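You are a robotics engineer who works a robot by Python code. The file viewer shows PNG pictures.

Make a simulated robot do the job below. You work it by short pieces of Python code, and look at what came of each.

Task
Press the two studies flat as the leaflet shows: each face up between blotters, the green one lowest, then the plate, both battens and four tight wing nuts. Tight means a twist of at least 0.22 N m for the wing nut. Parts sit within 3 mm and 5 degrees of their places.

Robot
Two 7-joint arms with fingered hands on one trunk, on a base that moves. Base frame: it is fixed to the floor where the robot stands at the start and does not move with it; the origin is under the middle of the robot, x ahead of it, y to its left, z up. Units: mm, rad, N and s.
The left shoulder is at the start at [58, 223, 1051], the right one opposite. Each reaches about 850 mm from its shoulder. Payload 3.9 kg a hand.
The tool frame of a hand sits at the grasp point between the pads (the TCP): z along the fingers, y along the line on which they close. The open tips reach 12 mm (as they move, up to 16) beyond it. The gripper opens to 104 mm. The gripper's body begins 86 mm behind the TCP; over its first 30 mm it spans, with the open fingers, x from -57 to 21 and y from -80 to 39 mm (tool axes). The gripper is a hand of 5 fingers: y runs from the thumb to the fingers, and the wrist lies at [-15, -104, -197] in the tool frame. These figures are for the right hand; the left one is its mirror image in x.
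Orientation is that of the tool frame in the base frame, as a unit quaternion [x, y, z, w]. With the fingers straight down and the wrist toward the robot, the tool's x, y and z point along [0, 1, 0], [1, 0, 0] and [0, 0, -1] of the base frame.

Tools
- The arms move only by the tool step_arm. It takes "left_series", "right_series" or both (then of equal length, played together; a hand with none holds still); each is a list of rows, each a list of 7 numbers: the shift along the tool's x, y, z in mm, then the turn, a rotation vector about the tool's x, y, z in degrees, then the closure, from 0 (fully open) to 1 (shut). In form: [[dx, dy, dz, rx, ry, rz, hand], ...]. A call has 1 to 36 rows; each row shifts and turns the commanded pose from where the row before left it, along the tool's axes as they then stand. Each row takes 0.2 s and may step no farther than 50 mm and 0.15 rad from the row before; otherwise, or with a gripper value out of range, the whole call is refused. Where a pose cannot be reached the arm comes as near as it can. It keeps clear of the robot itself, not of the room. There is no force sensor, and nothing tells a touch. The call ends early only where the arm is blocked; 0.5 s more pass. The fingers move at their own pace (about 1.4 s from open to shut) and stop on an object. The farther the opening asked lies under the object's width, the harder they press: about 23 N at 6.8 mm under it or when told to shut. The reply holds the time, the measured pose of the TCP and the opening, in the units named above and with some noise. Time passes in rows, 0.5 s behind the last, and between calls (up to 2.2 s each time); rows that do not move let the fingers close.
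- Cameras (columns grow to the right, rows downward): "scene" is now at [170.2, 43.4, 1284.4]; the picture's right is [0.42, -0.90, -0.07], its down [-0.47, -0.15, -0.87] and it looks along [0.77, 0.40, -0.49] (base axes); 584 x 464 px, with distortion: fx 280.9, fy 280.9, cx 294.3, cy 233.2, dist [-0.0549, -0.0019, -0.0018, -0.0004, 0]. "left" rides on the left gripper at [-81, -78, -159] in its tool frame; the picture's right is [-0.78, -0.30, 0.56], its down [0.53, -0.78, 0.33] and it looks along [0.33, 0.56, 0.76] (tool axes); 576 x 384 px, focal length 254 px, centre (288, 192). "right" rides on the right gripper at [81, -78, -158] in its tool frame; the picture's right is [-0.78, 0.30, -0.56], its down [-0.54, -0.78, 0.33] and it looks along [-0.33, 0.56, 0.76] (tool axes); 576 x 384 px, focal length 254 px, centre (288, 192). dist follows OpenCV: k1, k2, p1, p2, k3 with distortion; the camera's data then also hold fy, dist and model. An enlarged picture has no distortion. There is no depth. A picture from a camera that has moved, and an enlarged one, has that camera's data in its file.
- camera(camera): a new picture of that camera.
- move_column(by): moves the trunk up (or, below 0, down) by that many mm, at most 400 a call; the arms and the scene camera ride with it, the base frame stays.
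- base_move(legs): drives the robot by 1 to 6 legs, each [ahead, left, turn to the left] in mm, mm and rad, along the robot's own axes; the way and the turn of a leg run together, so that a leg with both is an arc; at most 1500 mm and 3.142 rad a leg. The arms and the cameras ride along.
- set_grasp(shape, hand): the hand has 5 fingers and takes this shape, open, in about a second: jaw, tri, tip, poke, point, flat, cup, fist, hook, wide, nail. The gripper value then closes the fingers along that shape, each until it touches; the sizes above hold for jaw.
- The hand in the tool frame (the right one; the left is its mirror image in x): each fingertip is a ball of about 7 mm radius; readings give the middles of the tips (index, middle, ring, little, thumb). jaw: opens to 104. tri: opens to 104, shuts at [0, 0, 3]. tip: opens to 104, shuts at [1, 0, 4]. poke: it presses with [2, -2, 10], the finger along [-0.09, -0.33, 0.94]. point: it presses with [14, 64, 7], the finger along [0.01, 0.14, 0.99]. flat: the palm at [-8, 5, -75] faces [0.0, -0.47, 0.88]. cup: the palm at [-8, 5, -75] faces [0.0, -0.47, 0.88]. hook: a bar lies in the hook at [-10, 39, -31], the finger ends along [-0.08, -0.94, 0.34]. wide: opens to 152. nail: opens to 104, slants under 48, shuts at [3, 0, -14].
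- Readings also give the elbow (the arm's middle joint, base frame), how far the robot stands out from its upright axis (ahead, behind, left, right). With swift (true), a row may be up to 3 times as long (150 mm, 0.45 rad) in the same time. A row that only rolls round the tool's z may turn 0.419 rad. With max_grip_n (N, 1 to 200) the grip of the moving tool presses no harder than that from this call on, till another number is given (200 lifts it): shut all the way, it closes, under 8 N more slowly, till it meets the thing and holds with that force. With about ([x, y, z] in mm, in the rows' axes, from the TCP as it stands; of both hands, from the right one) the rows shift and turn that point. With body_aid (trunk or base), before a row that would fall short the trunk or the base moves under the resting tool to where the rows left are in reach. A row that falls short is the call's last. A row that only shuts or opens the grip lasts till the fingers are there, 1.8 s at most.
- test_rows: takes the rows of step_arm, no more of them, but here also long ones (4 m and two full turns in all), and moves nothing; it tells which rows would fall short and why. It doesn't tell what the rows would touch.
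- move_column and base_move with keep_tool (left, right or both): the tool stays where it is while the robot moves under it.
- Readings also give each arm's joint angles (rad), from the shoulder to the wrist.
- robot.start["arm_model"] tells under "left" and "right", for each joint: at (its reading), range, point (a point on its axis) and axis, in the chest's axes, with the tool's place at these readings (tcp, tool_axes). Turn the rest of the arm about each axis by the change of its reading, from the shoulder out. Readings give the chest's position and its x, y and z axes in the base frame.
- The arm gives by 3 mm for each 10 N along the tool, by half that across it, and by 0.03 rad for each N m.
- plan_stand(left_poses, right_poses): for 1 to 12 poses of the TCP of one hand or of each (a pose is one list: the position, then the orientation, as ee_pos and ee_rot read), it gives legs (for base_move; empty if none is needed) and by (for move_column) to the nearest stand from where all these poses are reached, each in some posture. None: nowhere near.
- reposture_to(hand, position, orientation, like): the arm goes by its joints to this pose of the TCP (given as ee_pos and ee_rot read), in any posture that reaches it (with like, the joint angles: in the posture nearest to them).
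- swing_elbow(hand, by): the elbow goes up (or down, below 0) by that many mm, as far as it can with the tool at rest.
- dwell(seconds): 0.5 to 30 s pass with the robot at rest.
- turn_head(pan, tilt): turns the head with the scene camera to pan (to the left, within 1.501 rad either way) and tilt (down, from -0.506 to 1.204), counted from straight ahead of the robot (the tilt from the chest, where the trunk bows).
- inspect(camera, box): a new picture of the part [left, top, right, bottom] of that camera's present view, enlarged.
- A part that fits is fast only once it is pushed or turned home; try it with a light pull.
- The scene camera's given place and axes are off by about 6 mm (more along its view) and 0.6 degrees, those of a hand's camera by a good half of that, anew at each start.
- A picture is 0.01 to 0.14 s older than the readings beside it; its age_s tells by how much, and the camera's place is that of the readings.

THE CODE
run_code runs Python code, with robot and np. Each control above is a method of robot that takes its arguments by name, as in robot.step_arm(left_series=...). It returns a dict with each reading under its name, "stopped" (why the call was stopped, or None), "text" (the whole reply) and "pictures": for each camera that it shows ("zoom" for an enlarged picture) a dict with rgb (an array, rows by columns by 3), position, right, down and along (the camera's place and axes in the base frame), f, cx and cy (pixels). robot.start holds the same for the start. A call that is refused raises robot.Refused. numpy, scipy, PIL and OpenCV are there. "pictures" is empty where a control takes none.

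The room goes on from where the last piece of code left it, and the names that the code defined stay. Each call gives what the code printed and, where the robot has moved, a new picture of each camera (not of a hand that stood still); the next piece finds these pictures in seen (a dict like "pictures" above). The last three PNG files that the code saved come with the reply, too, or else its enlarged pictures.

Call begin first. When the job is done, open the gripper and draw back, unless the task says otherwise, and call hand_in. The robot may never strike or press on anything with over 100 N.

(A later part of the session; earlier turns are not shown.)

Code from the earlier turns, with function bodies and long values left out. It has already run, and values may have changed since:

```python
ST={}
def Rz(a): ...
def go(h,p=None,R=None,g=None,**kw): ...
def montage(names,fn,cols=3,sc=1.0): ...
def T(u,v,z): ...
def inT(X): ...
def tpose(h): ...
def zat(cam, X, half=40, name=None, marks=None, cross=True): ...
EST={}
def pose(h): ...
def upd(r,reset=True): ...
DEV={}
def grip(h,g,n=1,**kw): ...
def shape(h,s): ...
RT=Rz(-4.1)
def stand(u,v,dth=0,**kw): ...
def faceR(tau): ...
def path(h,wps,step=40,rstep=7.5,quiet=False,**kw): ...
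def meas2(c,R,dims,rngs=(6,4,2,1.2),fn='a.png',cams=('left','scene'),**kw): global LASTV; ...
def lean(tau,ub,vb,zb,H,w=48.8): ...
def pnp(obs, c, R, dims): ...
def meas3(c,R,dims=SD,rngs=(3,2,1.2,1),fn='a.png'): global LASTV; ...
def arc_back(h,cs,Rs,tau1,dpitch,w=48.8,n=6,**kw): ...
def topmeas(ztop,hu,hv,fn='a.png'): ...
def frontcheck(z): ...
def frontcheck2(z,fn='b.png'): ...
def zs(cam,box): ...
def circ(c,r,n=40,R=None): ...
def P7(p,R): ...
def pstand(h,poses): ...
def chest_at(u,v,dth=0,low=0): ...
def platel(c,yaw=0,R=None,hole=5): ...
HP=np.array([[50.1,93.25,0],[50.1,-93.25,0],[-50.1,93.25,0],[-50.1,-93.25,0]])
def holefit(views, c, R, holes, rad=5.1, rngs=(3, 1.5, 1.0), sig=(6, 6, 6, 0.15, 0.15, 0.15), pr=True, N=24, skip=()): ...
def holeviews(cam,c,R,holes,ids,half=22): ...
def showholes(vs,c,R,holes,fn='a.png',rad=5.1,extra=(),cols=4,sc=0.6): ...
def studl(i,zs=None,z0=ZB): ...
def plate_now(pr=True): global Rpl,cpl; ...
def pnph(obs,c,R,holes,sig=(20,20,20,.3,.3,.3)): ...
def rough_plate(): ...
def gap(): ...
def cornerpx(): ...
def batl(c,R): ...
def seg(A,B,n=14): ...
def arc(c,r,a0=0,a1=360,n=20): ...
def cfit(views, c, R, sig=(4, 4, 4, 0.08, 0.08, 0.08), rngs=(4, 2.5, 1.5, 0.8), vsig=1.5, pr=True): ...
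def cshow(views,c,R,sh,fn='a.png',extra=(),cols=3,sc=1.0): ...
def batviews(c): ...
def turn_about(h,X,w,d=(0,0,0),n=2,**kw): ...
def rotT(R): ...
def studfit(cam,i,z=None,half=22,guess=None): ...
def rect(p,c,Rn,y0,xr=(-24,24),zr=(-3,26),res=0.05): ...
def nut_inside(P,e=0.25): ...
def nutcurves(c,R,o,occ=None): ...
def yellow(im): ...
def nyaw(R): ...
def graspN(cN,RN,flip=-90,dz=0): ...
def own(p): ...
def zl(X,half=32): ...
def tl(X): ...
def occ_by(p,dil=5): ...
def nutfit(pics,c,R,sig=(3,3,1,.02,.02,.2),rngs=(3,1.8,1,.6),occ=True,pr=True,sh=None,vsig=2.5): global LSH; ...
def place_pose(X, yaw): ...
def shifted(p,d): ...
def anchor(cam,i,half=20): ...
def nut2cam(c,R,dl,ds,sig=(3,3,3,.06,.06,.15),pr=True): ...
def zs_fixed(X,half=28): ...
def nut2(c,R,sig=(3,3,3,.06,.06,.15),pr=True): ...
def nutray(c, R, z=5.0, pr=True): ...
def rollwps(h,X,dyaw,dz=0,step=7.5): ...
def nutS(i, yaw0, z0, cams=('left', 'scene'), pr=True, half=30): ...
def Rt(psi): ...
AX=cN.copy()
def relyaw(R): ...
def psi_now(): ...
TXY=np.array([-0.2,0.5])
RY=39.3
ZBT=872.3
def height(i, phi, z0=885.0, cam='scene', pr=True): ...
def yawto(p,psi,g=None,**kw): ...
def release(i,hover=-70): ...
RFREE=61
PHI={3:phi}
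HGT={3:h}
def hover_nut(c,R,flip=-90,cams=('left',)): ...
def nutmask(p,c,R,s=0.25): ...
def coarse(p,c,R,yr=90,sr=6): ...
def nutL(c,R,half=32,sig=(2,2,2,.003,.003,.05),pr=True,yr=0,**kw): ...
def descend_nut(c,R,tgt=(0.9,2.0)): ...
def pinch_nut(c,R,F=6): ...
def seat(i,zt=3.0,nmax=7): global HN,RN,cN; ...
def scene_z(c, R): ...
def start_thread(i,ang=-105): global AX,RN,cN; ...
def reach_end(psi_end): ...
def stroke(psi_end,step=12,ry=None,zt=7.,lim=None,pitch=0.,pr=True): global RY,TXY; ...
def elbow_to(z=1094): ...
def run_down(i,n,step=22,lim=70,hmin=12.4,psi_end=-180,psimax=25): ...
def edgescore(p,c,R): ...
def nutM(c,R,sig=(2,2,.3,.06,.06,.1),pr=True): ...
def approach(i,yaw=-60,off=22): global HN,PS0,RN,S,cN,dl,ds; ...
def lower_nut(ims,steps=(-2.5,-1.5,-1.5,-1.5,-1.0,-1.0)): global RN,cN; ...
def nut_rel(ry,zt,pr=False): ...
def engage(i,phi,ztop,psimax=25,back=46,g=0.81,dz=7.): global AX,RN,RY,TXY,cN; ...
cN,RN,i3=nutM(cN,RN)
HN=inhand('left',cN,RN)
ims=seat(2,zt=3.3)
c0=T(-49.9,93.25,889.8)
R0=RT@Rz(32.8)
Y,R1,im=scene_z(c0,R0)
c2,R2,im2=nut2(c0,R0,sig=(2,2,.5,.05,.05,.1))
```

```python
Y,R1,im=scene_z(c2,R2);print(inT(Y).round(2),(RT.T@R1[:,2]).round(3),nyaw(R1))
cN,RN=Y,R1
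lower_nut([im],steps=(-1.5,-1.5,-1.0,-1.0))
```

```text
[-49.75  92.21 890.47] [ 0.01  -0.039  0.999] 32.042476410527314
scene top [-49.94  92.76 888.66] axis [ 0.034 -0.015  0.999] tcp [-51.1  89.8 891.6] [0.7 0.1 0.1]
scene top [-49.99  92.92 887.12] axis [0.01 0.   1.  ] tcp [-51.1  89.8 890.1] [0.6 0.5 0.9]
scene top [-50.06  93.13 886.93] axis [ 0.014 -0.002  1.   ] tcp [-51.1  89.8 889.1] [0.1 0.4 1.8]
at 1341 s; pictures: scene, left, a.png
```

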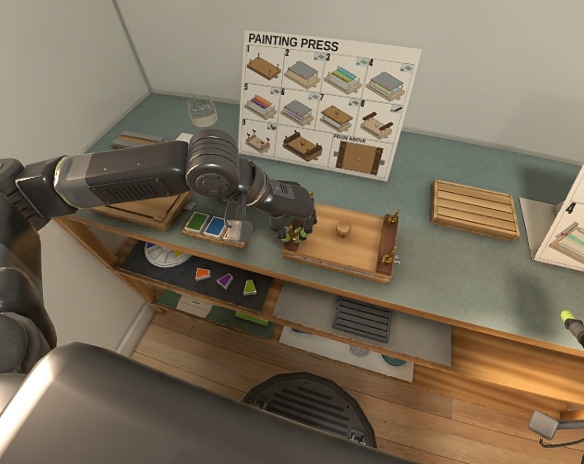

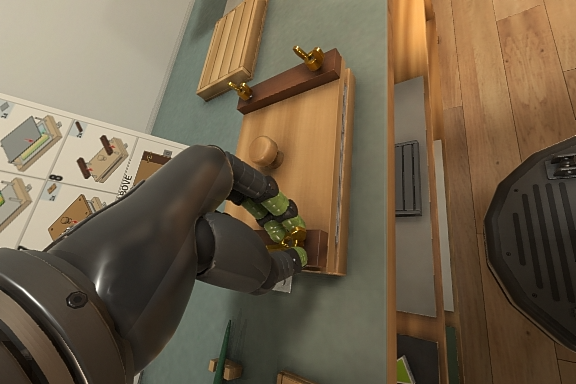

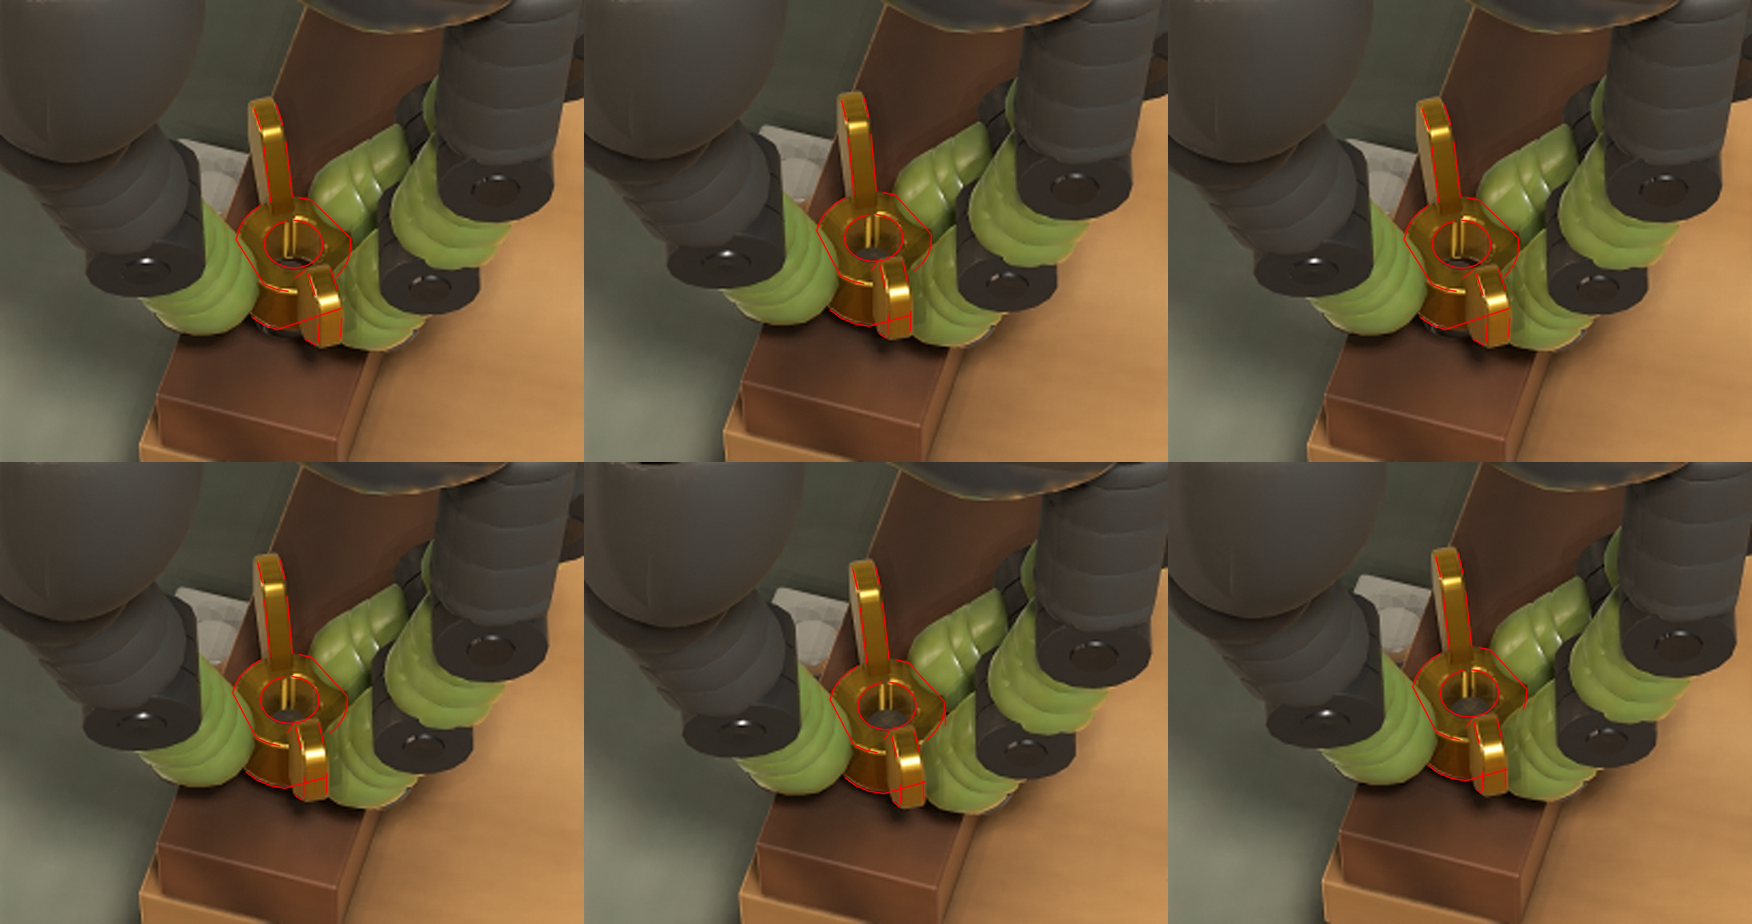

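```python
start_thread(2)
```

```text
every row is in reach
left fingertips at the last pose, as now bent (base frame): [[1066.0, 699.0, 887.0], [1065.0, 681.
stud 2 hub top over batten 13.54 side 0.44 yaw -56.7
left T [-30.1  76.3 935. ] x [ 0.94   0.342 -0.   ] y [ 0.342 -0.94  -0.   ] z [ 0.  0. -1.] open 26.6 q [ 1.46  0.93 -1.4   2.06  1.56 -1.   -0.11] elb [-200.  446. 1116.]
at 1349 s; pictures: scene, left, a.png
```

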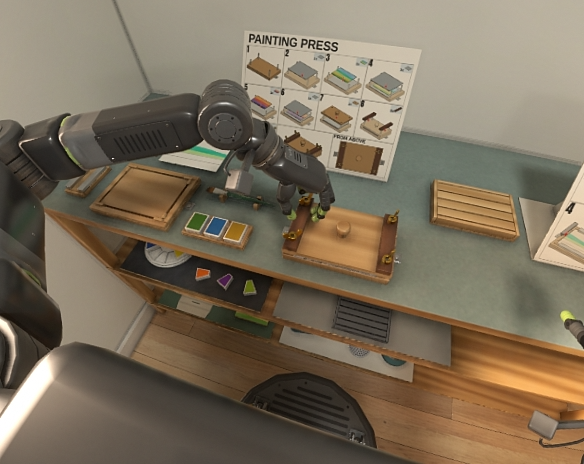

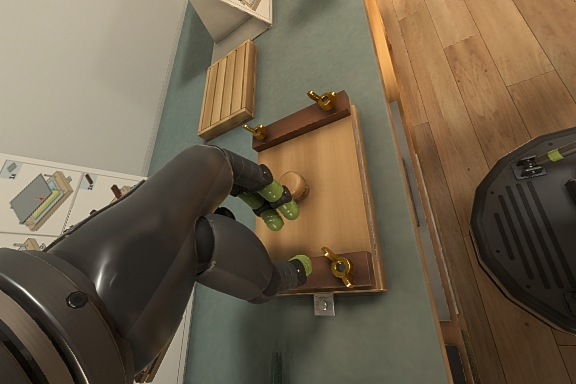

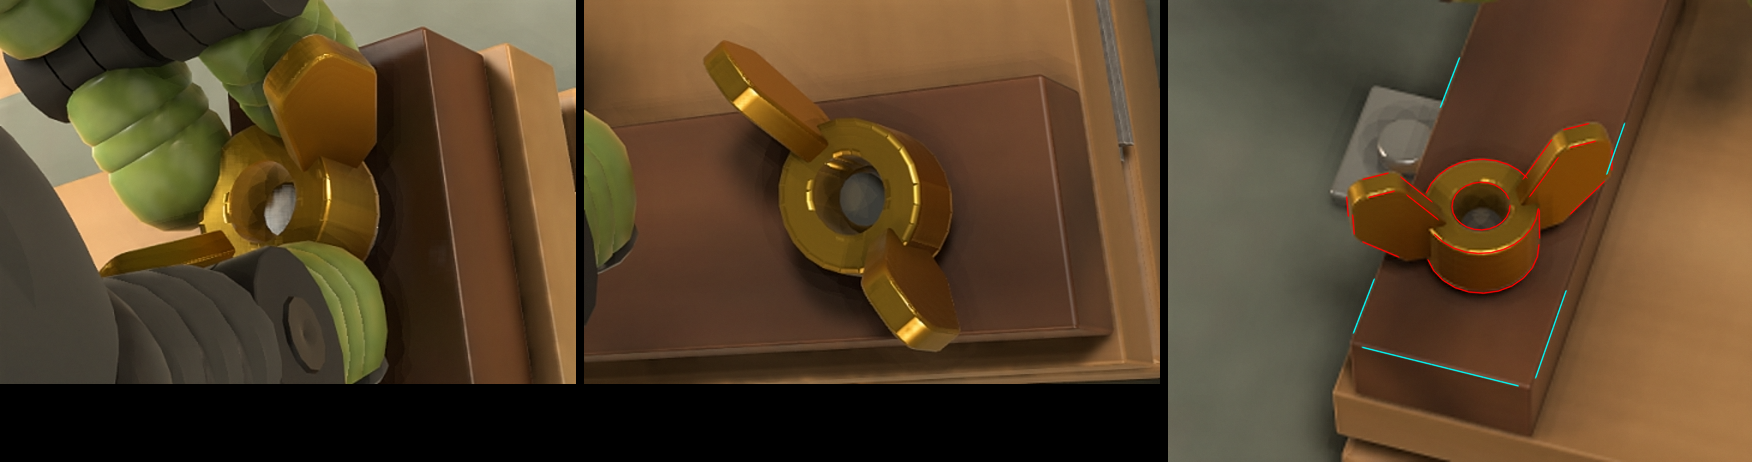

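```python
shape('left','tip');grip('left',0.81)
run_down(2,3,hmin=11.6)
```

```text
engaged at psi -11 off [-0.  -0.7  0. ] DEV [1.  0.4 1.8]
-33:63.7(-0.4,-0.6) -55:61.9(0.3,-0.5) -77:62.6(0.1,-1.3) -99:63.8(0.1,-3.0) -121:61.2(-0.8,-3.2) -143:60.8(-1.0,-3.0) -165:55.0(-1.7,-3.4) -180:55.7(-1.5,-2.8)
stud 2 hub top over batten 12.84 side 0.66 yaw -37.2
engaged at psi 9 off [ 2.8 -2.7  0. ] DEV [-0.2  1.6  0.8]
-13:63.7(0.1,-2.8) -35:62.7(0.5,-3.4) -57:56.1(-1.5,-2.3) -79:62.1(-1.4,-4.2) -101:56.5(-2.1,-5.0) -123:46.6(-3.2,-3.4) -145:46.3(-4.4,-2.6) -167:52.6(-3.8,-0.4) -180:54.5(-3.5,-0.6)
stud 2 hub top over batten 12.19 side 0.65 yaw -35.7
engaged at psi 10 off [ 0.9 -1.7  0. ] DEV [0.6 0.6 1.7]
-12:62.9(-0.4,-1.1) -34:64.3(-1.2,-2.3) -56:61.6(-1.4,-2.1) -78:61.8(-1.5,-2.8) -100:59.9(-2.0,-3.1) -122:59.6(-1.8,-2.7) -144:58.1(-2.0,-1.6) -166:72.5(-3.4,-2.3) LIMIT
stud 2 hub top over batten 11.51 side 0.69 yaw -6.1
at 1408 s; pictures: scene, left, a.png
```

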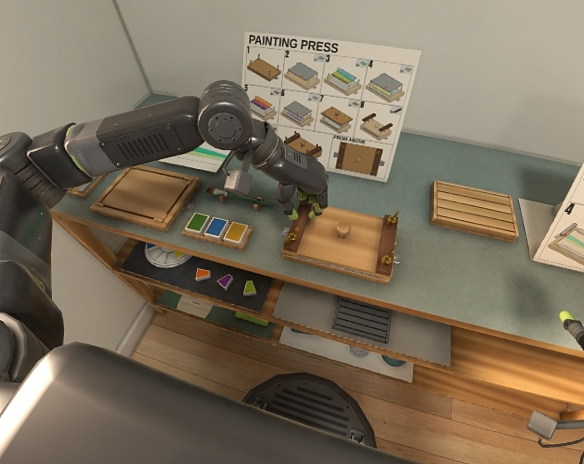

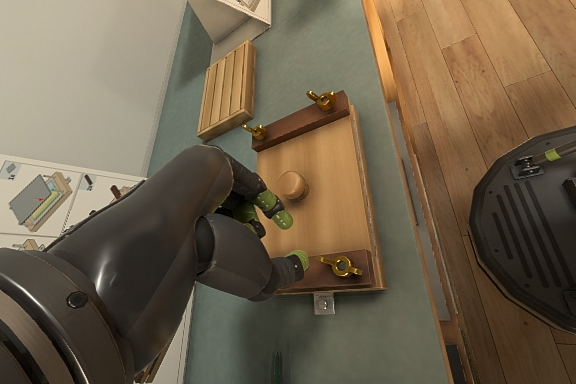

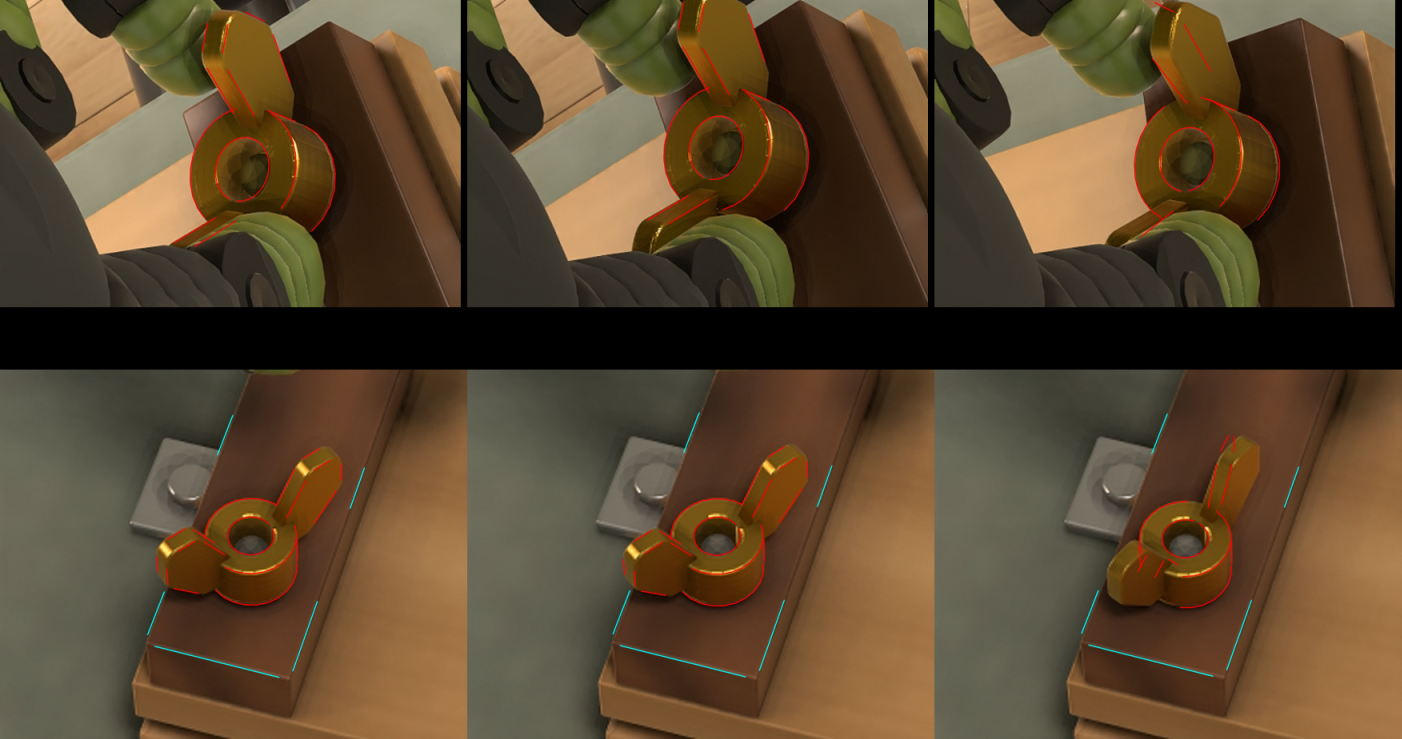

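```python
def bestfit(p,c,R,sig,dys=(-14,-7,0,7,14),co=True):
    st=[(c,R)]
    if co:
        c2,R2=coarse(p,c,R,18,5);st+=[(c2,Rz(d)@R2) for d in (0,-6,6)]
    st+=[(c,Rz(d)@R) for d in dys if d]
    best=None
    for c0,R0_ in st:
        c0,R0_,ims=nutfit([(p,0)],c0,R0_,sig=sig,pr=False,rngs=(2.2,1.4,.9,.5))
        s=edgescore(p,c0,R0_)
        if best is None or s>best[0]: best=(s,c0,R0_,ims[0])
    return best
def nut_rel(ry,zt,pr=False):
    P,Rh=pose('left');c=P+Rh@np.array([TXY[0],TXY[1],zt]);R=RT@Rz(nyaw(Rh)+ry)
    p=zl(P+Rh@np.array([0,0,3.]),30)
    s,c,R,im=bestfit(p,c,R,(1.5,1.5,.2,.008,.008,.12),dys=(-9,9))
    global LSC;LSC=s
    return relyaw(R),tl(c),c,R,im,p
_height0=height
def height(i,phi,z0=885.,cam='scene',pr=True):
    X=T(*HP[i][:2],z0);p=zat(cam,X,36)
    s,c,R,im=bestfit(p,X,RT@Rz(phi),(2,2,.01,.003,.003,.15))
    return _height0(i,nyaw(R),z0,cam,pr)
LOG=[]
def stroke(psi_end,step=12,ry=None,zt=7.,lim=None,pitch=0.,pr=True):
    global TXY,RY
    ims=[];ry=RY if ry is None else ry
    while psi_now()>psi_end+0.5:
        d=max(-step,psi_end-psi_now())
        path('left',rollwps('left',AX,d,pitch*d/360),rstep=8,k=0,quiet=True)
        ry,t,c,R,im,p=nut_rel(min(ry-d,max(ry,RFREE)) if ry<RFREE else ry,zt);TXY=t[:2];ims.append(im)
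        ft=np.array(ST['left_fingertips']);LOG.append((psi_now(),ry,t,ft[[0,4]],DEV['left']))
        if pr: print('psi %.0f rel %.1f nut %.1f xy(%.1f,%.1f) sc %.0f'%(psi_now(),ry,psi_now()+90+ry,t[0],t[1],LSC),'idx',ft[0],'th',ft[4],'lag %.1f'%DEV['left'][1][2],'dev',DEV['left'][0].round(1))
        if lim is not None and ry>lim: print('LIMIT');break
    RY=ry;return ims
import time;t0=time.time()
HGT[2],PHI[2],im=height(2,-18,ZBT+11.5)
run_down(2,1,step=14,hmin=0);print(time.time()-t0)
```

```text
stud 2 hub top over batten 11.86 side 0.35 yaw -23.0
engaged at psi 22 off [2.4 0.8 0. ] DEV [-1.   0.2  0. ]
psi 8 rel 57.9 nut 156.1 xy(-1.5,-0.1) sc 28 idx [ 0.6 17.   3.4] th [ -0.4 -17.8   2.9] lag 2.4 dev [-0.9  0.3  0.3]
psi -6 rel 63.8 nut 148.0 xy(-0.9,0.2) sc 29 idx [ 0.6 17.   3.4] th [ -1.2 -18.6   2.9] lag 1.9 dev [-0.9  0.2 -0.3]
psi -20 rel 62.8 nut 132.9 xy(-0.4,0.2) sc 29 idx [ 0.6 17.   3.4] th [  0.4 -18.4   3.3] lag 7.2 dev [-2.1 -0.5  0. ]
psi -34 rel 60.6 nut 116.8 xy(0.1,0.2) sc 27 idx [ 0.6 17.   3.4] th [  0.4 -18.4   3.3] lag 0.5 dev [-2.1 -0.5  0.2]
psi -48 rel 61.0 nut 103.2 xy(-0.2,-0.5) sc 29 idx [ 0.6 17.   3.4] th [  0.4 -18.4   3.3] lag 8.0 dev [-1.9 -0.5  0.4]
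psi -62 rel 62.8 nut 90.9 xy(-0.5,-0.7) sc 30 idx [ 0.6 17.   3.4] th [  0.4 -18.4   3.3] lag -1.1 dev [-1.3 -1.2 -0.8]
psi -76 rel 61.9 nut 76.1 xy(-1.0,-1.2) sc 31 idx [-0.1 15.6  3.6] th [  0.4 -18.4   3.3] lag 0.4 dev [-0.9 -1.4 -0.5]
psi -90 rel 61.5 nut 61.6 xy(-0.6,-1.3) sc 31 idx [-0.1 15.6  3.6] th [  0.4 -18.4   3.3] lag 4.4 dev [ 0.3 -0.4 -0.3]
psi -104 rel 60.6 nut 46.8 xy(-1.3,-1.5) sc 32 idx [-0.1 15.6  3.6] th [  0.4 -18.4   3.3] lag 1.6 dev [0.4 0.7 0. ]
psi -118 rel 59.8 nut 32.0 xy(-1.5,-1.1) sc 30 idx [-0.1 15.6  3.6] th [  0.4 -18.4   3.3] lag 4.2 dev [0.7 1.  0.1]
psi -132 rel 58.5 nut 16.7 xy(-1.6,-0.7) sc 29 idx [-0.1 15.6  3.6] th [  0.2 -18.1   2. ] lag 4.9 dev [ 0.2 -0.9  0.1]
psi -146 rel 60.5 nut 4.7 xy(-1.8,-0.6) sc 29 idx [-0.1 15.6  3.6] th [ -0.2 -18.5   3.3] lag 5.8 dev [ 0.3 -1.   0.2]
psi -160 rel 60.8 nut -9.1 xy(-1.2,-0.5) sc 28 idx [-0.1 15.6  3.6] th [ -0.2 -18.5   3.3] lag 6.0 dev [ 0.1 -0.8 -0.1]
psi -174 rel 57.3 nut -26.5 xy(-2.1,-0.2) sc 28 idx [-0.1 15.6  3.6] th [  0.2 -17.4   3.6] lag 0.5 dev [ 0.7 -2.  -0.3]
psi -180 rel 60.0 nut -30.0 xy(-1.5,-0.6) sc 28 idx [-0.1 15.6  3.6] th [  0.2 -17.6   3.5] lag 2.2 dev [-0.4 -1.  -0.9]
stud 2 hub top over batten 11.02 side 0.69 yaw -29.5
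117.65954685211182
at 1431 s; pictures: scene, a.png
```

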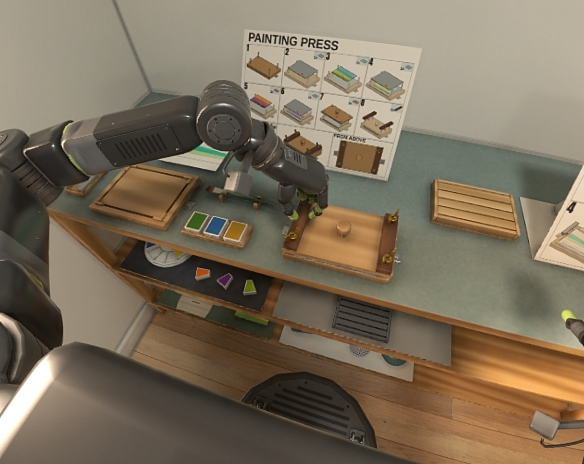

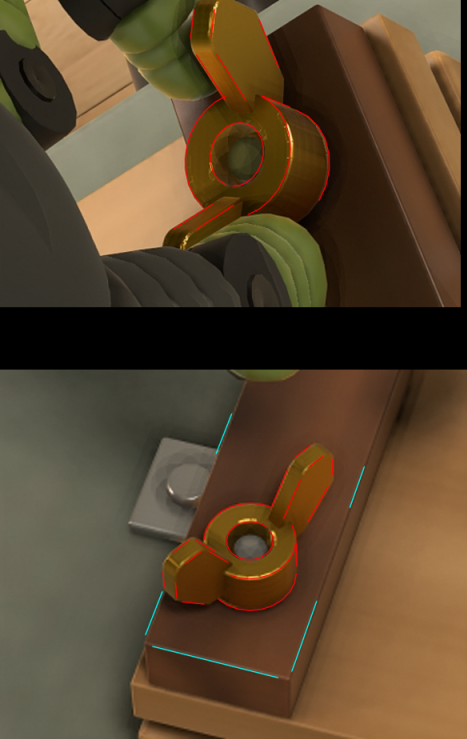

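```python
STANDS={3:(-440,-209,0.9),2:(-440,-23,0.9),1:(-412,-212,0.8),0:(-412,-29,0.8)}
TURN={0:600,1:600,2:800,3:600}
def goto_stud(i):
    yawto(T(*tpose('left')[0][:2],945),-70)
    u,v,t=STANDS[i];stand(u,v,0);upd(robot.turn_head(pan=0.28,tilt=t),False)
    yawto(T(*HP[i][:2],935)+RT@np.array([20,-17,0]),-70);elbow_to()
    HGT[i],PHI[i],im=height(i,PHI[i],ZBT+HGT[i]);return im
t0=time.time()
im=goto_stud(0)
run_down(0,1,step=22,hmin=0,lim=72);print(time.time()-t0)
```

```text
base [701.4, 598.4, -0.071] chest [689.6, 597.8, 1146.5]
T stand [-414.9  -28.3    0. ]
stud 0 hub top over batten 12.39 side 0.43 yaw -30.8
engaged at psi 14 off [-0.5  2.1  0. ] DEV [ 1.9 -1.4 -0.7]
psi -8 rel 63.9 nut 146.3 xy(-2.1,0.7) sc 28 idx [-0.1 15.6  3.6] th [ -1.4 -19.1   4.1] lag -3.2 dev [ 0.6 -1.3 -0.5]
psi -30 rel 58.4 nut 118.8 xy(-1.4,1.4) sc 24 idx [ 0.5 14.8  3.1] th [ -0.3 -15.3   2.2] lag 1.9 dev [ 0.7 -1.  -0.9]
psi -52 rel 59.3 nut 97.7 xy(0.4,2.1) sc 27 idx [ 0.3 15.8  4.1] th [  0.  -16.    2.6] lag 7.1 dev [ 1.4 -0.6 -1.7]
psi -74 rel 60.3 nut 76.6 xy(0.4,-0.4) sc 29 idx [-0.2 15.3  3.8] th [  0.  -16.    2.6] lag 4.6 dev [-0.1 -2.5 -1.7]
psi -96 rel 61.1 nut 55.4 xy(0.5,-1.2) sc 27 idx [ 0.  14.9  5.3] th [  0.5 -15.3   2.6] lag -2.1 dev [ 0.2 -2.9 -1.6]
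psi -118 rel 62.3 nut 34.7 xy(-0.4,-1.9) sc 27 idx [ 0.3 14.8  3.9] th [ -0.6 -16.5   2.8] lag -2.8 dev [ 0.8 -3.3 -1.5]
psi -140 rel 60.9 nut 11.3 xy(0.3,-1.1) sc 28 idx [ 0.3 14.8  3.9] th [ -1.2 -15.8   3.6] lag 2.7 dev [ 1.6 -1.8 -1.2]
psi -162 rel 60.8 nut -10.8 xy(0.3,-2.1) sc 25 idx [ 0.3 14.8  3.9] th [ -0.6 -16.9   3. ] lag 2.2 dev [ 1.1 -1.2 -0.9]
psi -180 rel 61.6 nut -28.4 xy(-0.7,-2.4) sc 26 idx [-0.1 14.2  3.8] th [ -0.6 -16.9   3. ] lag 5.1 dev [ 2.7 -2.4 -0. ]
stud 0 hub top over batten 11.80 side 0.42 yaw -28.4
88.37116193771362
at 1458 s; pictures: scene, right, left, a.png
```

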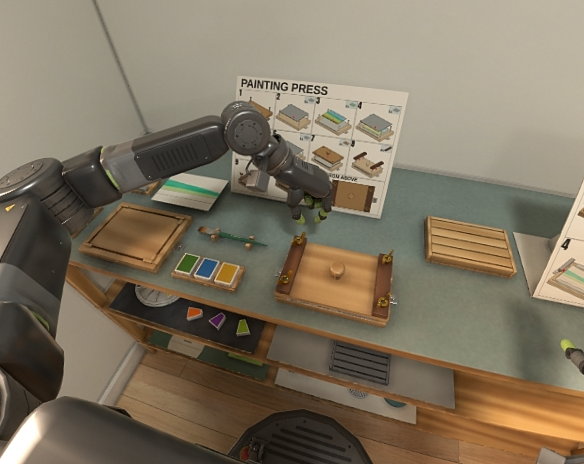

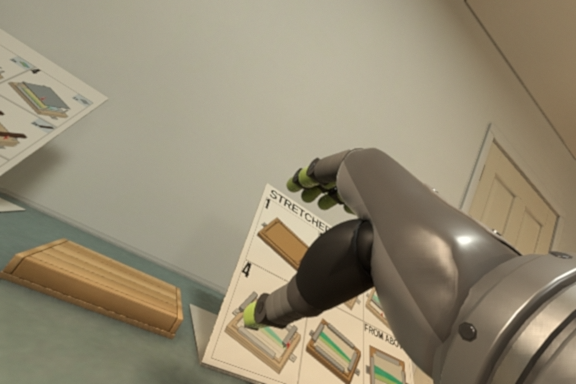

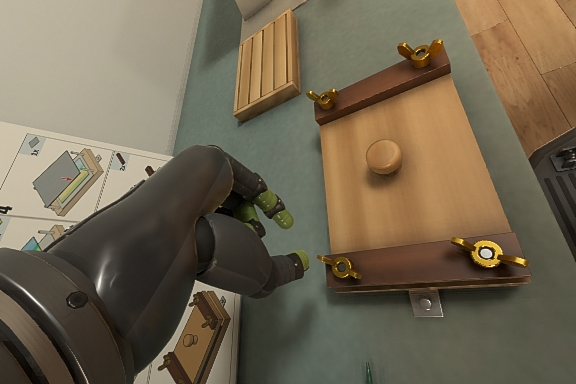

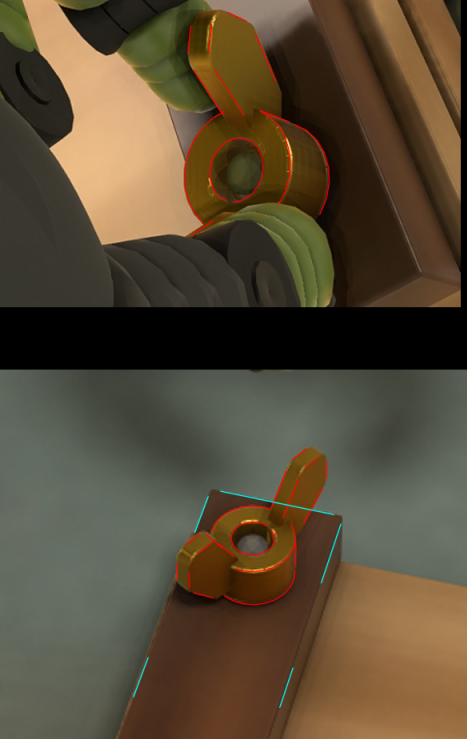

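```python
TURN[0]+=180
run_down(0,1,step=16,hmin=0,lim=72);TURN[0]+=180
```

```text
engaged at psi 17 off [ 2.4 -0.7  0. ] DEV [-2.2 -0.7 -2.1]
psi 1 rel 60.6 nut 152.0 xy(1.2,-0.4) sc 29 idx [ 0.1 16.6  4.5] th [  0.2 -18.3   3.1] lag 2.7 dev [ 0.8 -0.7 -1.2]
psi -15 rel 62.0 nut 137.4 xy(1.6,-1.4) sc 27 idx [ 0.1 16.6  4.5] th [  0.2 -18.3   3.1] lag 0.4 dev [ 0.5 -2.1 -0.6]
psi -31 rel 62.0 nut 121.4 xy(1.1,-2.3) sc 26 idx [ 0.1 16.6  4.5] th [  0.1 -19.3   3.3] lag 1.8 dev [ 0.9 -0.9 -1.8]
psi -47 rel 62.2 nut 105.6 xy(1.5,-2.6) sc 26 idx [ 0.1 16.6  4.5] th [  0.3 -17.1   2.2] lag 5.1 dev [-0.8 -1.6 -0.9]
psi -63 rel 62.5 nut 89.9 xy(0.9,-2.8) sc 28 idx [-0.3 16.1  4.2] th [ -0.8 -19.    2.6] lag 5.6 dev [-1.1 -1.3 -0.6]
psi -79 rel 62.0 nut 73.4 xy(0.3,-2.3) sc 30 idx [-0.1 16.7  4.4] th [ -0.7 -18.3   2.4] lag 0.1 dev [-0.5 -0.5 -1.6]
psi -95 rel 58.8 nut 54.2 xy(-0.3,-2.5) sc 28 idx [-0.1 16.7  4.4] th [ -0.7 -18.3   2.4] lag 1.1 dev [-0.5 -0.2 -1.3]
psi -111 rel 55.6 nut 35.0 xy(-0.6,-2.8) sc 29 idx [-0.1 16.7  4.4] th [ -0.7 -18.3   2.4] lag 1.2 dev [-0.7  0.1 -1.3]
psi -127 rel 49.9 nut 13.3 xy(-2.0,-2.6) sc 27 idx [-0.1 16.7  4.4] th [  0.6 -17.4   2.6] lag 1.1 dev [-0.4 -1.6 -0.8]
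psi -143 rel 53.7 nut 1.1 xy(-1.8,-1.9) sc 26 idx [-0.1 16.7  4.4] th [  0.  -18.4   2.7] lag 3.6 dev [ 0.9  0.4 -1.9]
psi -159 rel 54.0 nut -14.6 xy(-2.8,-1.2) sc 28 idx [-0.1 16.7  4.4] th [  0.  -18.4   2.7] lag 6.9 dev [ 1.6  0.1 -1.6]
psi -175 rel 55.5 nut -29.1 xy(-3.3,0.1) sc 28 idx [-0.1 16.7  4.4] th [  0.  -18.4   2.7] lag 7.8 dev [ 2.1 -2.5 -1. ]
psi -180 rel 56.6 nut -33.4 xy(-2.8,0.1) sc 29 idx [-0.1 16.7  4.4] th [  0.  -18.4   2.7] lag 2.2 dev [ 2.  -2.1 -0.9]
stud 0 hub top over batten 11.17 side 0.43 yaw -32.4
at 1482 s; pictures: scene, a.png
```

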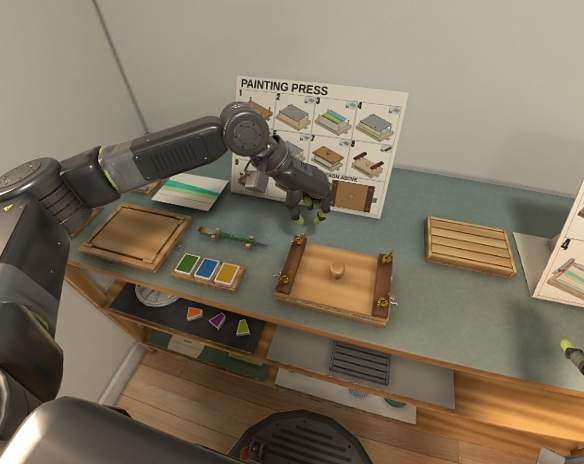

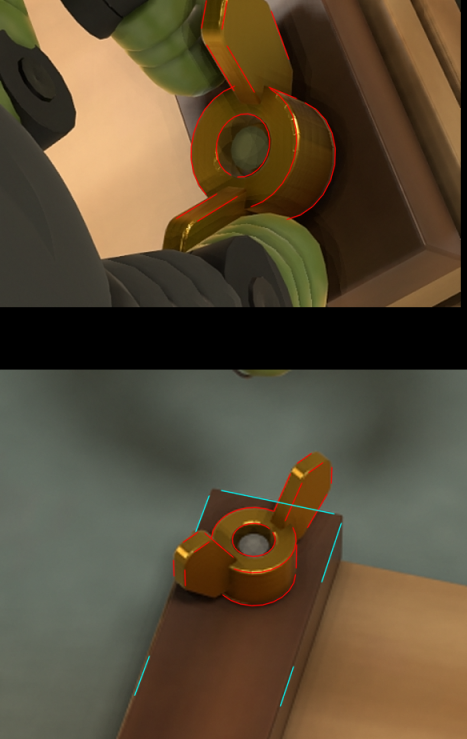

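```python
im=goto_stud(1)
run_down(1,1,step=28,hmin=0,lim=72);TURN[1]+=180
```

```text
base [692.3, 414.1, -0.07] chest [678.9, 411.8, 1147.9]
T stand [-410.8 -212.7    0. ]
stud 1 hub top over batten 13.03 side 0.42 yaw -25.9
engaged at psi 32 off [-5.8 -5.   0. ] DEV [-0.3  0.2  3.2]
psi 4 rel 45.5 nut 139.8 xy(-1.6,5.3) sc 23 idx [ 0.4 14.8  2.7] th [  0.  -17.3   3.6] lag 12.0 dev [0.  4.  3.6]
psi -24 rel 47.1 nut 113.5 xy(-2.0,3.5) sc 23 idx [-1.1 13.1  4.3] th [  0.  -17.3   3.6] lag 14.0 dev [1.4 7.7 2.5]
psi -52 rel 49.2 nut 87.6 xy(-2.3,2.6) sc 23 idx [-0.7 12.9  3.1] th [  0.  -17.3   3.6] lag 12.9 dev [3.8 9.9 2.1]
psi -80 rel 70.1 nut 80.5 xy(5.3,-0.5) sc 7 idx [-0.3 18.4  4.4] th [ -0.2 -17.5   3.7] lag 0.5 dev [-0.1 -1.3  1.6]
psi -108 rel 87.2 nut 69.6 xy(6.8,-5.5) sc 10 idx [-0.6 16.   4.5] th [ -2.6 -19.2   3.4] lag -3.2 dev [-1.7  0.   2.1]
LIMIT
stud 1 hub top over batten 12.71 side 0.38 yaw 70.6
at 1502 s; pictures: scene, right, left, a.png
```

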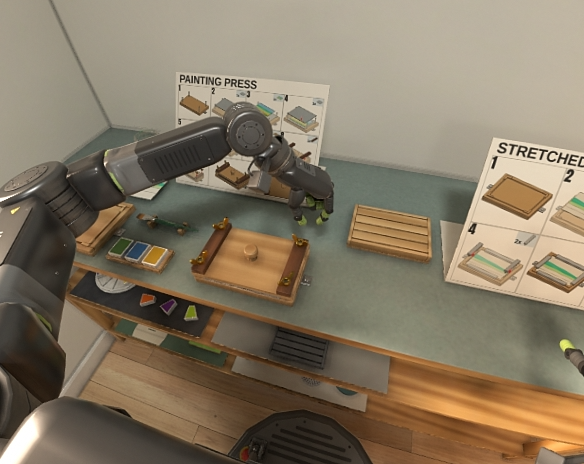

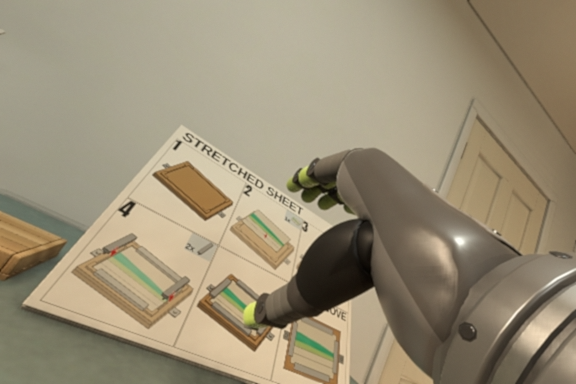

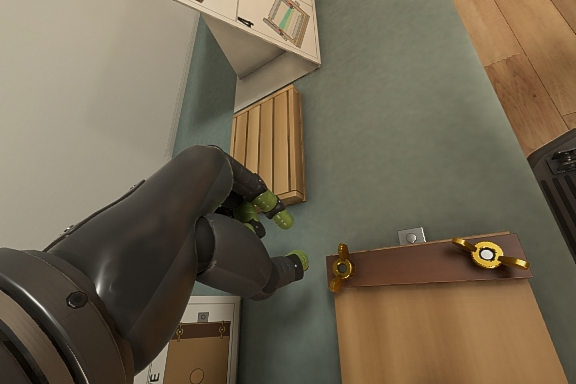

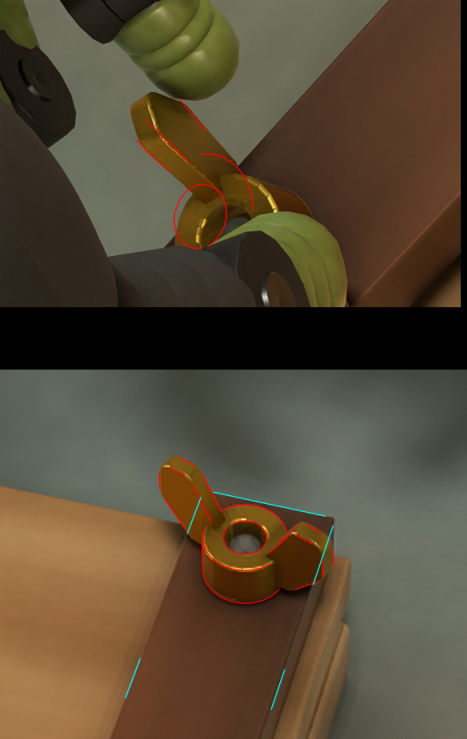

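```python
def engage(i,phi,ztop,psimax=25,back=46,g=0.81,dz=7.,psimin=None):
    global AX,TXY,RY,cN,RN
    psi=phi+back
    while psi>psimax: psi-=180
    while psi+180<=psimax: psi+=180
    c=T(*HP[i][:2],ztop)
    yawto(c+[0,0,35],psi,g)
    p=zl(c,32);s,cN,RN,im=bestfit(p,c,RT@Rz(psi-back),(2,2,.2,.008,.008,.1),dys=(-6,6))
    off=RT.T@(cN-c);dy=(nyaw(RN)-phi+90)%180-90
    print('engage fit score %.0f'%s,'off',off.round(1),'dyaw %.1f'%dy)
    if s<15 or np.linalg.norm(off)>4.2 or abs(dy)>5:
        montage([im],'a.png');raise RuntimeError('doubtful fit')
    psi=nyaw(RN)+back;psi+=180*np.round((psi_now()-psi)/180)
    go('left',cN+[0,0,dz]+Rt(psi)@np.array([0.3,0.3,0]),Rt(psi),step=8,k=0,quiet=True)
    AX=pose('left')[0]+Rt(psi)@np.array([-.5,-0.8,0]);TXY=np.array([-.3,-.3]);RY=90-back
    RY,t,c,R,im,p=nut_rel(RY,dz);TXY=t[:2]
    print('engaged at psi %.0f'%psi,'rel %.1f'%RY,'nut in tool',t.round(1),'DEV',DEV['left'][0].round(1))
    if np.linalg.norm(t[:2])>3.5 or DEV['left'][0][2]>3:
        montage([im],'a.png');raise RuntimeError('off centre')
    return im
def stroke(psi_end,step=12,ry=None,zt=7.,lim=None,pitch=0.,pr=True,cen=0.5):
    global TXY,RY,AX,WHY
    ims=[];ry=RY if ry is None else ry;WHY='end';corr=np.zeros(3)
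    while psi_now()>psi_end+0.5:
        d=max(-step,psi_end-psi_now())
        w=rollwps('left',AX,d,pitch*d/360);w=[(p+corr*(k+1)/len(w),R) for k,(p,R) in enumerate(w)];AX=AX+corr
        path('left',w,rstep=8,k=0,quiet=True)
        ry,t,c,R,im,p=nut_rel(min(ry-d,max(ry,RFREE)) if ry<RFREE else ry,zt);TXY=t[:2];ims.append(im)
        ft=np.array(ST['left_fingertips']);LOG.append((psi_now(),ry,t,ft[[0,4]],DEV['left']))
        if pr: print('psi %.0f rel %.1f nut %.1f xy(%.1f,%.1f) sc %.0f'%(psi_now(),ry,psi_now()+90+ry,t[0],t[1],LSC),'idx',ft[0],'th',ft[4],'lag %.1f'%DEV['left'][1][2],'dev',DEV['left'][0].round(1))
        corr=cen*(pose('left')[1]@np.array([t[0]+.5,t[1]+.8,0]));corr[2]=0;n=np.linalg.norm(corr);corr*=min(1,1.0/max(n,1e-6))
        if lim is not None and ry>lim: WHY='limit';break
        if LSC<16: WHY='fit';break
        if np.linalg.norm(DEV['left'][0][:2])>4.5: WHY='dev';break
    if WHY!='end': print('STOP:',WHY)
    RY=ry;return ims
def run_down(i,n=1,step=22,lim=72,hmin=0,psi_end=-180,psimax=25):
    ims=[]
    for rep in range(n):
        ph0=PHI[i];engage(i,PHI[i],ZBT+11.3,psimax=psimax);n0=psi_now()+90+RY
        st=stroke(reach_end(psi_end),step=step,lim=lim);TURN[i]+=n0-(psi_now()+90+RY)
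        phi=release(i);EST.clear();HGT[i],PHI[i],im=height(i,phi,ZBT+HGT[i]-.6);ims+=[st[-1],im]
        elbow_to();print('TURN',i,round(TURN[i]))
        if WHY!='end' or HGT[i]<hmin: break
    montage(ims[0::2]+ims[1::2],'a.png',cols=len(ims)//2,sc=.8)
TURN[1]=600+84
a=zat('scene',T(0,0,860),170)['rgb'];b=zl(T(0,-93,872),90)['rgb']
montage([a,b],'a.png')
```

```text
at 1502 s; pictures: a.png
```

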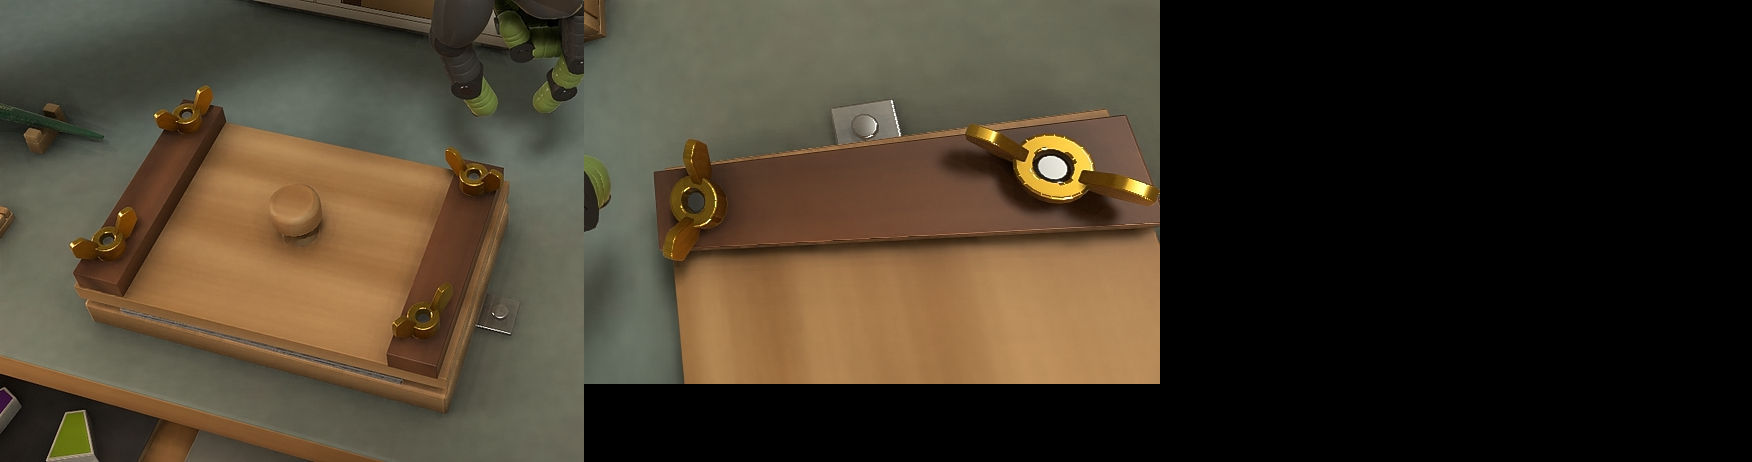

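```python
run_down(1,1,step=20,psimax=25)
```

```text
engage fit score 28 off [1.6 1.4 0.1] dyaw 1.4
engaged at psi -62 rel 43.0 nut in tool [0.9 1.4 6.9] DEV [-1.3 -1.1 -1.2]
psi -82 rel 62.4 nut 70.4 xy(0.8,0.6) sc 31 idx [-0.2 18.   4.4] th [ -0.1 -17.6   3.4] lag -0.0 dev [-0.6 -1.3 -1.1]
psi -102 rel 64.1 nut 52.1 xy(0.2,-0.3) sc 30 idx [-0.3 16.5  4. ] th [ -0.8 -18.1   2.6] lag -5.9 dev [-2.2  0.3 -1.8]
psi -122 rel 62.8 nut 30.8 xy(-0.5,0.1) sc 29 idx [-0.3 16.5  4. ] th [ -0.1 -17.5   3.1] lag -4.6 dev [-0.5 -0.4 -1.1]
psi -142 rel 62.9 nut 10.9 xy(-0.1,-0.9) sc 26 idx [ 0.3 15.7  3.7] th [  0.2 -19.4   3. ] lag -3.6 dev [-2.4  0.5 -1.5]
psi -162 rel 60.9 nut -11.1 xy(-0.8,-0.4) sc 28 idx [ 0.4 17.7  3.8] th [ -0.2 -18.3   2.7] lag 1.2 dev [0.4 1.1 0.7]
psi -180 rel 59.0 nut -31.0 xy(-1.4,-1.0) sc 29 idx [ 0.4 17.7  3.8] th [ -0.2 -18.3   2.7] lag -3.4 dev [-0.7 -0.9 -0.7]
stud 1 hub top over batten 12.37 side 0.43 yaw -30.8
TURN 1 786
at 1516 s; pictures: scene, left, a.png
```

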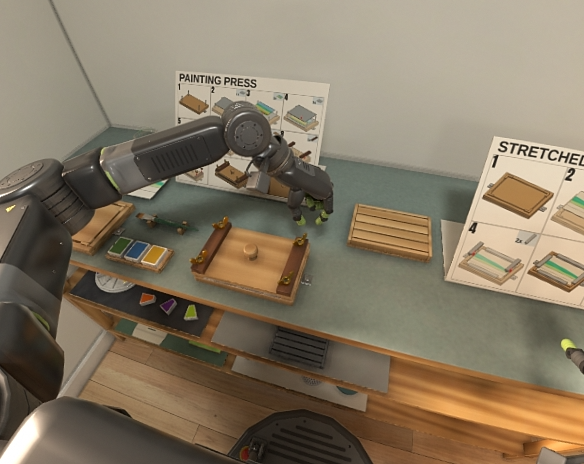

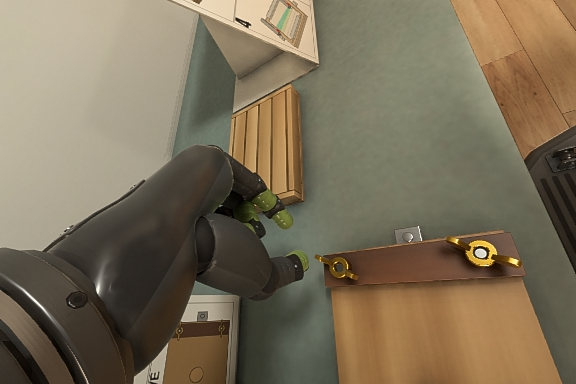

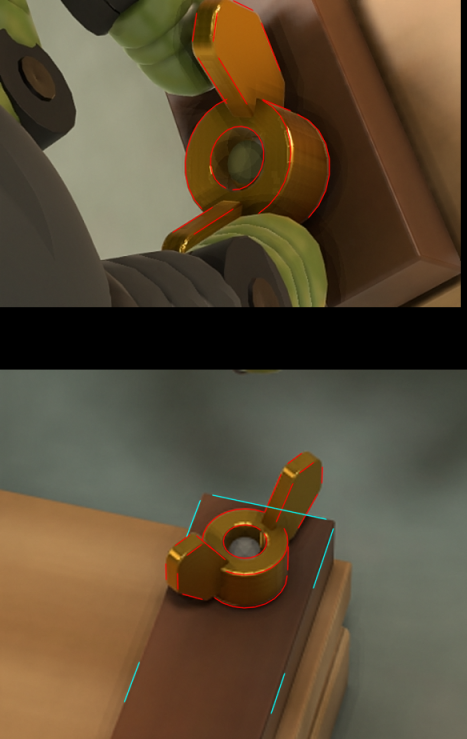

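```python
run_down(1,1,step=18)
```

```text
engage fit score 28 off [-0.4 -1.9 -0. ] dyaw -0.7
engaged at psi 15 rel 44.4 nut in tool [ 0.7 -0.3  7. ] DEV [ 1.1 -0.6  1.6]
psi -3 rel 63.0 nut 149.5 xy(-0.1,-0.6) sc 27 idx [ 0.4 17.7  3.8] th [  0.1 -17.9   2.5] lag 3.5 dev [1.8 1.  1.8]
psi -21 rel 62.2 nut 130.7 xy(0.5,-0.4) sc 29 idx [ 0.4 17.7  3.8] th [  0.1 -17.9   2.5] lag 2.8 dev [0.3 0.9 1.2]
psi -39 rel 62.3 nut 112.8 xy(0.3,-0.5) sc 27 idx [ 0.4 17.7  3.8] th [  0.1 -17.9   2.5] lag 4.3 dev [ 1.5  1.6 -0.1]
psi -57 rel 62.3 nut 94.8 xy(0.1,-1.4) sc 28 idx [-0.1 16.1  4.5] th [  0.1 -17.9   2.5] lag 1.2 dev [1.5 1.3 0.1]
psi -75 rel 62.5 nut 77.0 xy(-0.0,-1.7) sc 31 idx [-0.5 17.   3.4] th [  0.1 -17.9   2.5] lag 0.3 dev [0.3 0.4 0.5]
psi -93 rel 61.8 nut 58.3 xy(-0.6,-0.9) sc 32 idx [-0.2 17.3  3.5] th [  0.1 -17.9   2.5] lag 4.2 dev [-1.   1.2  0.8]
psi -111 rel 62.0 nut 40.5 xy(-1.0,-0.5) sc 29 idx [-0.2 17.3  3.5] th [ -0.8 -16.6   2.7] lag 2.6 dev [-0.3  1.4  0.4]
psi -129 rel 61.6 nut 22.1 xy(-0.4,-1.1) sc 29 idx [-0.2 17.3  3.5] th [ -0.3 -18.8   3. ] lag 4.4 dev [1.4 0.6 0.8]
psi -147 rel 61.8 nut 4.3 xy(-1.0,-0.8) sc 28 idx [-0.2 17.3  3.5] th [ -0.1 -19.    3.4] lag 4.2 dev [2.1 0.8 1.2]
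psi -165 rel 60.4 nut -15.1 xy(-0.4,-1.4) sc 30 idx [ 0.4 16.9  4.7] th [  1.3 -17.9   2.9] lag -0.6 dev [ 0.9  1.2 -0.7]
psi -180 rel 62.4 nut -27.6 xy(-0.6,-0.8) sc 29 idx [ 0.4 18.3  4. ] th [  0.2 -18.    3.8] lag 2.2 dev [ 1.8  0.3 -0.8]
stud 1 hub top over batten 11.81 side 0.41 yaw -27.5
TURN 1 963
at 1539 s; pictures: scene, a.png
```

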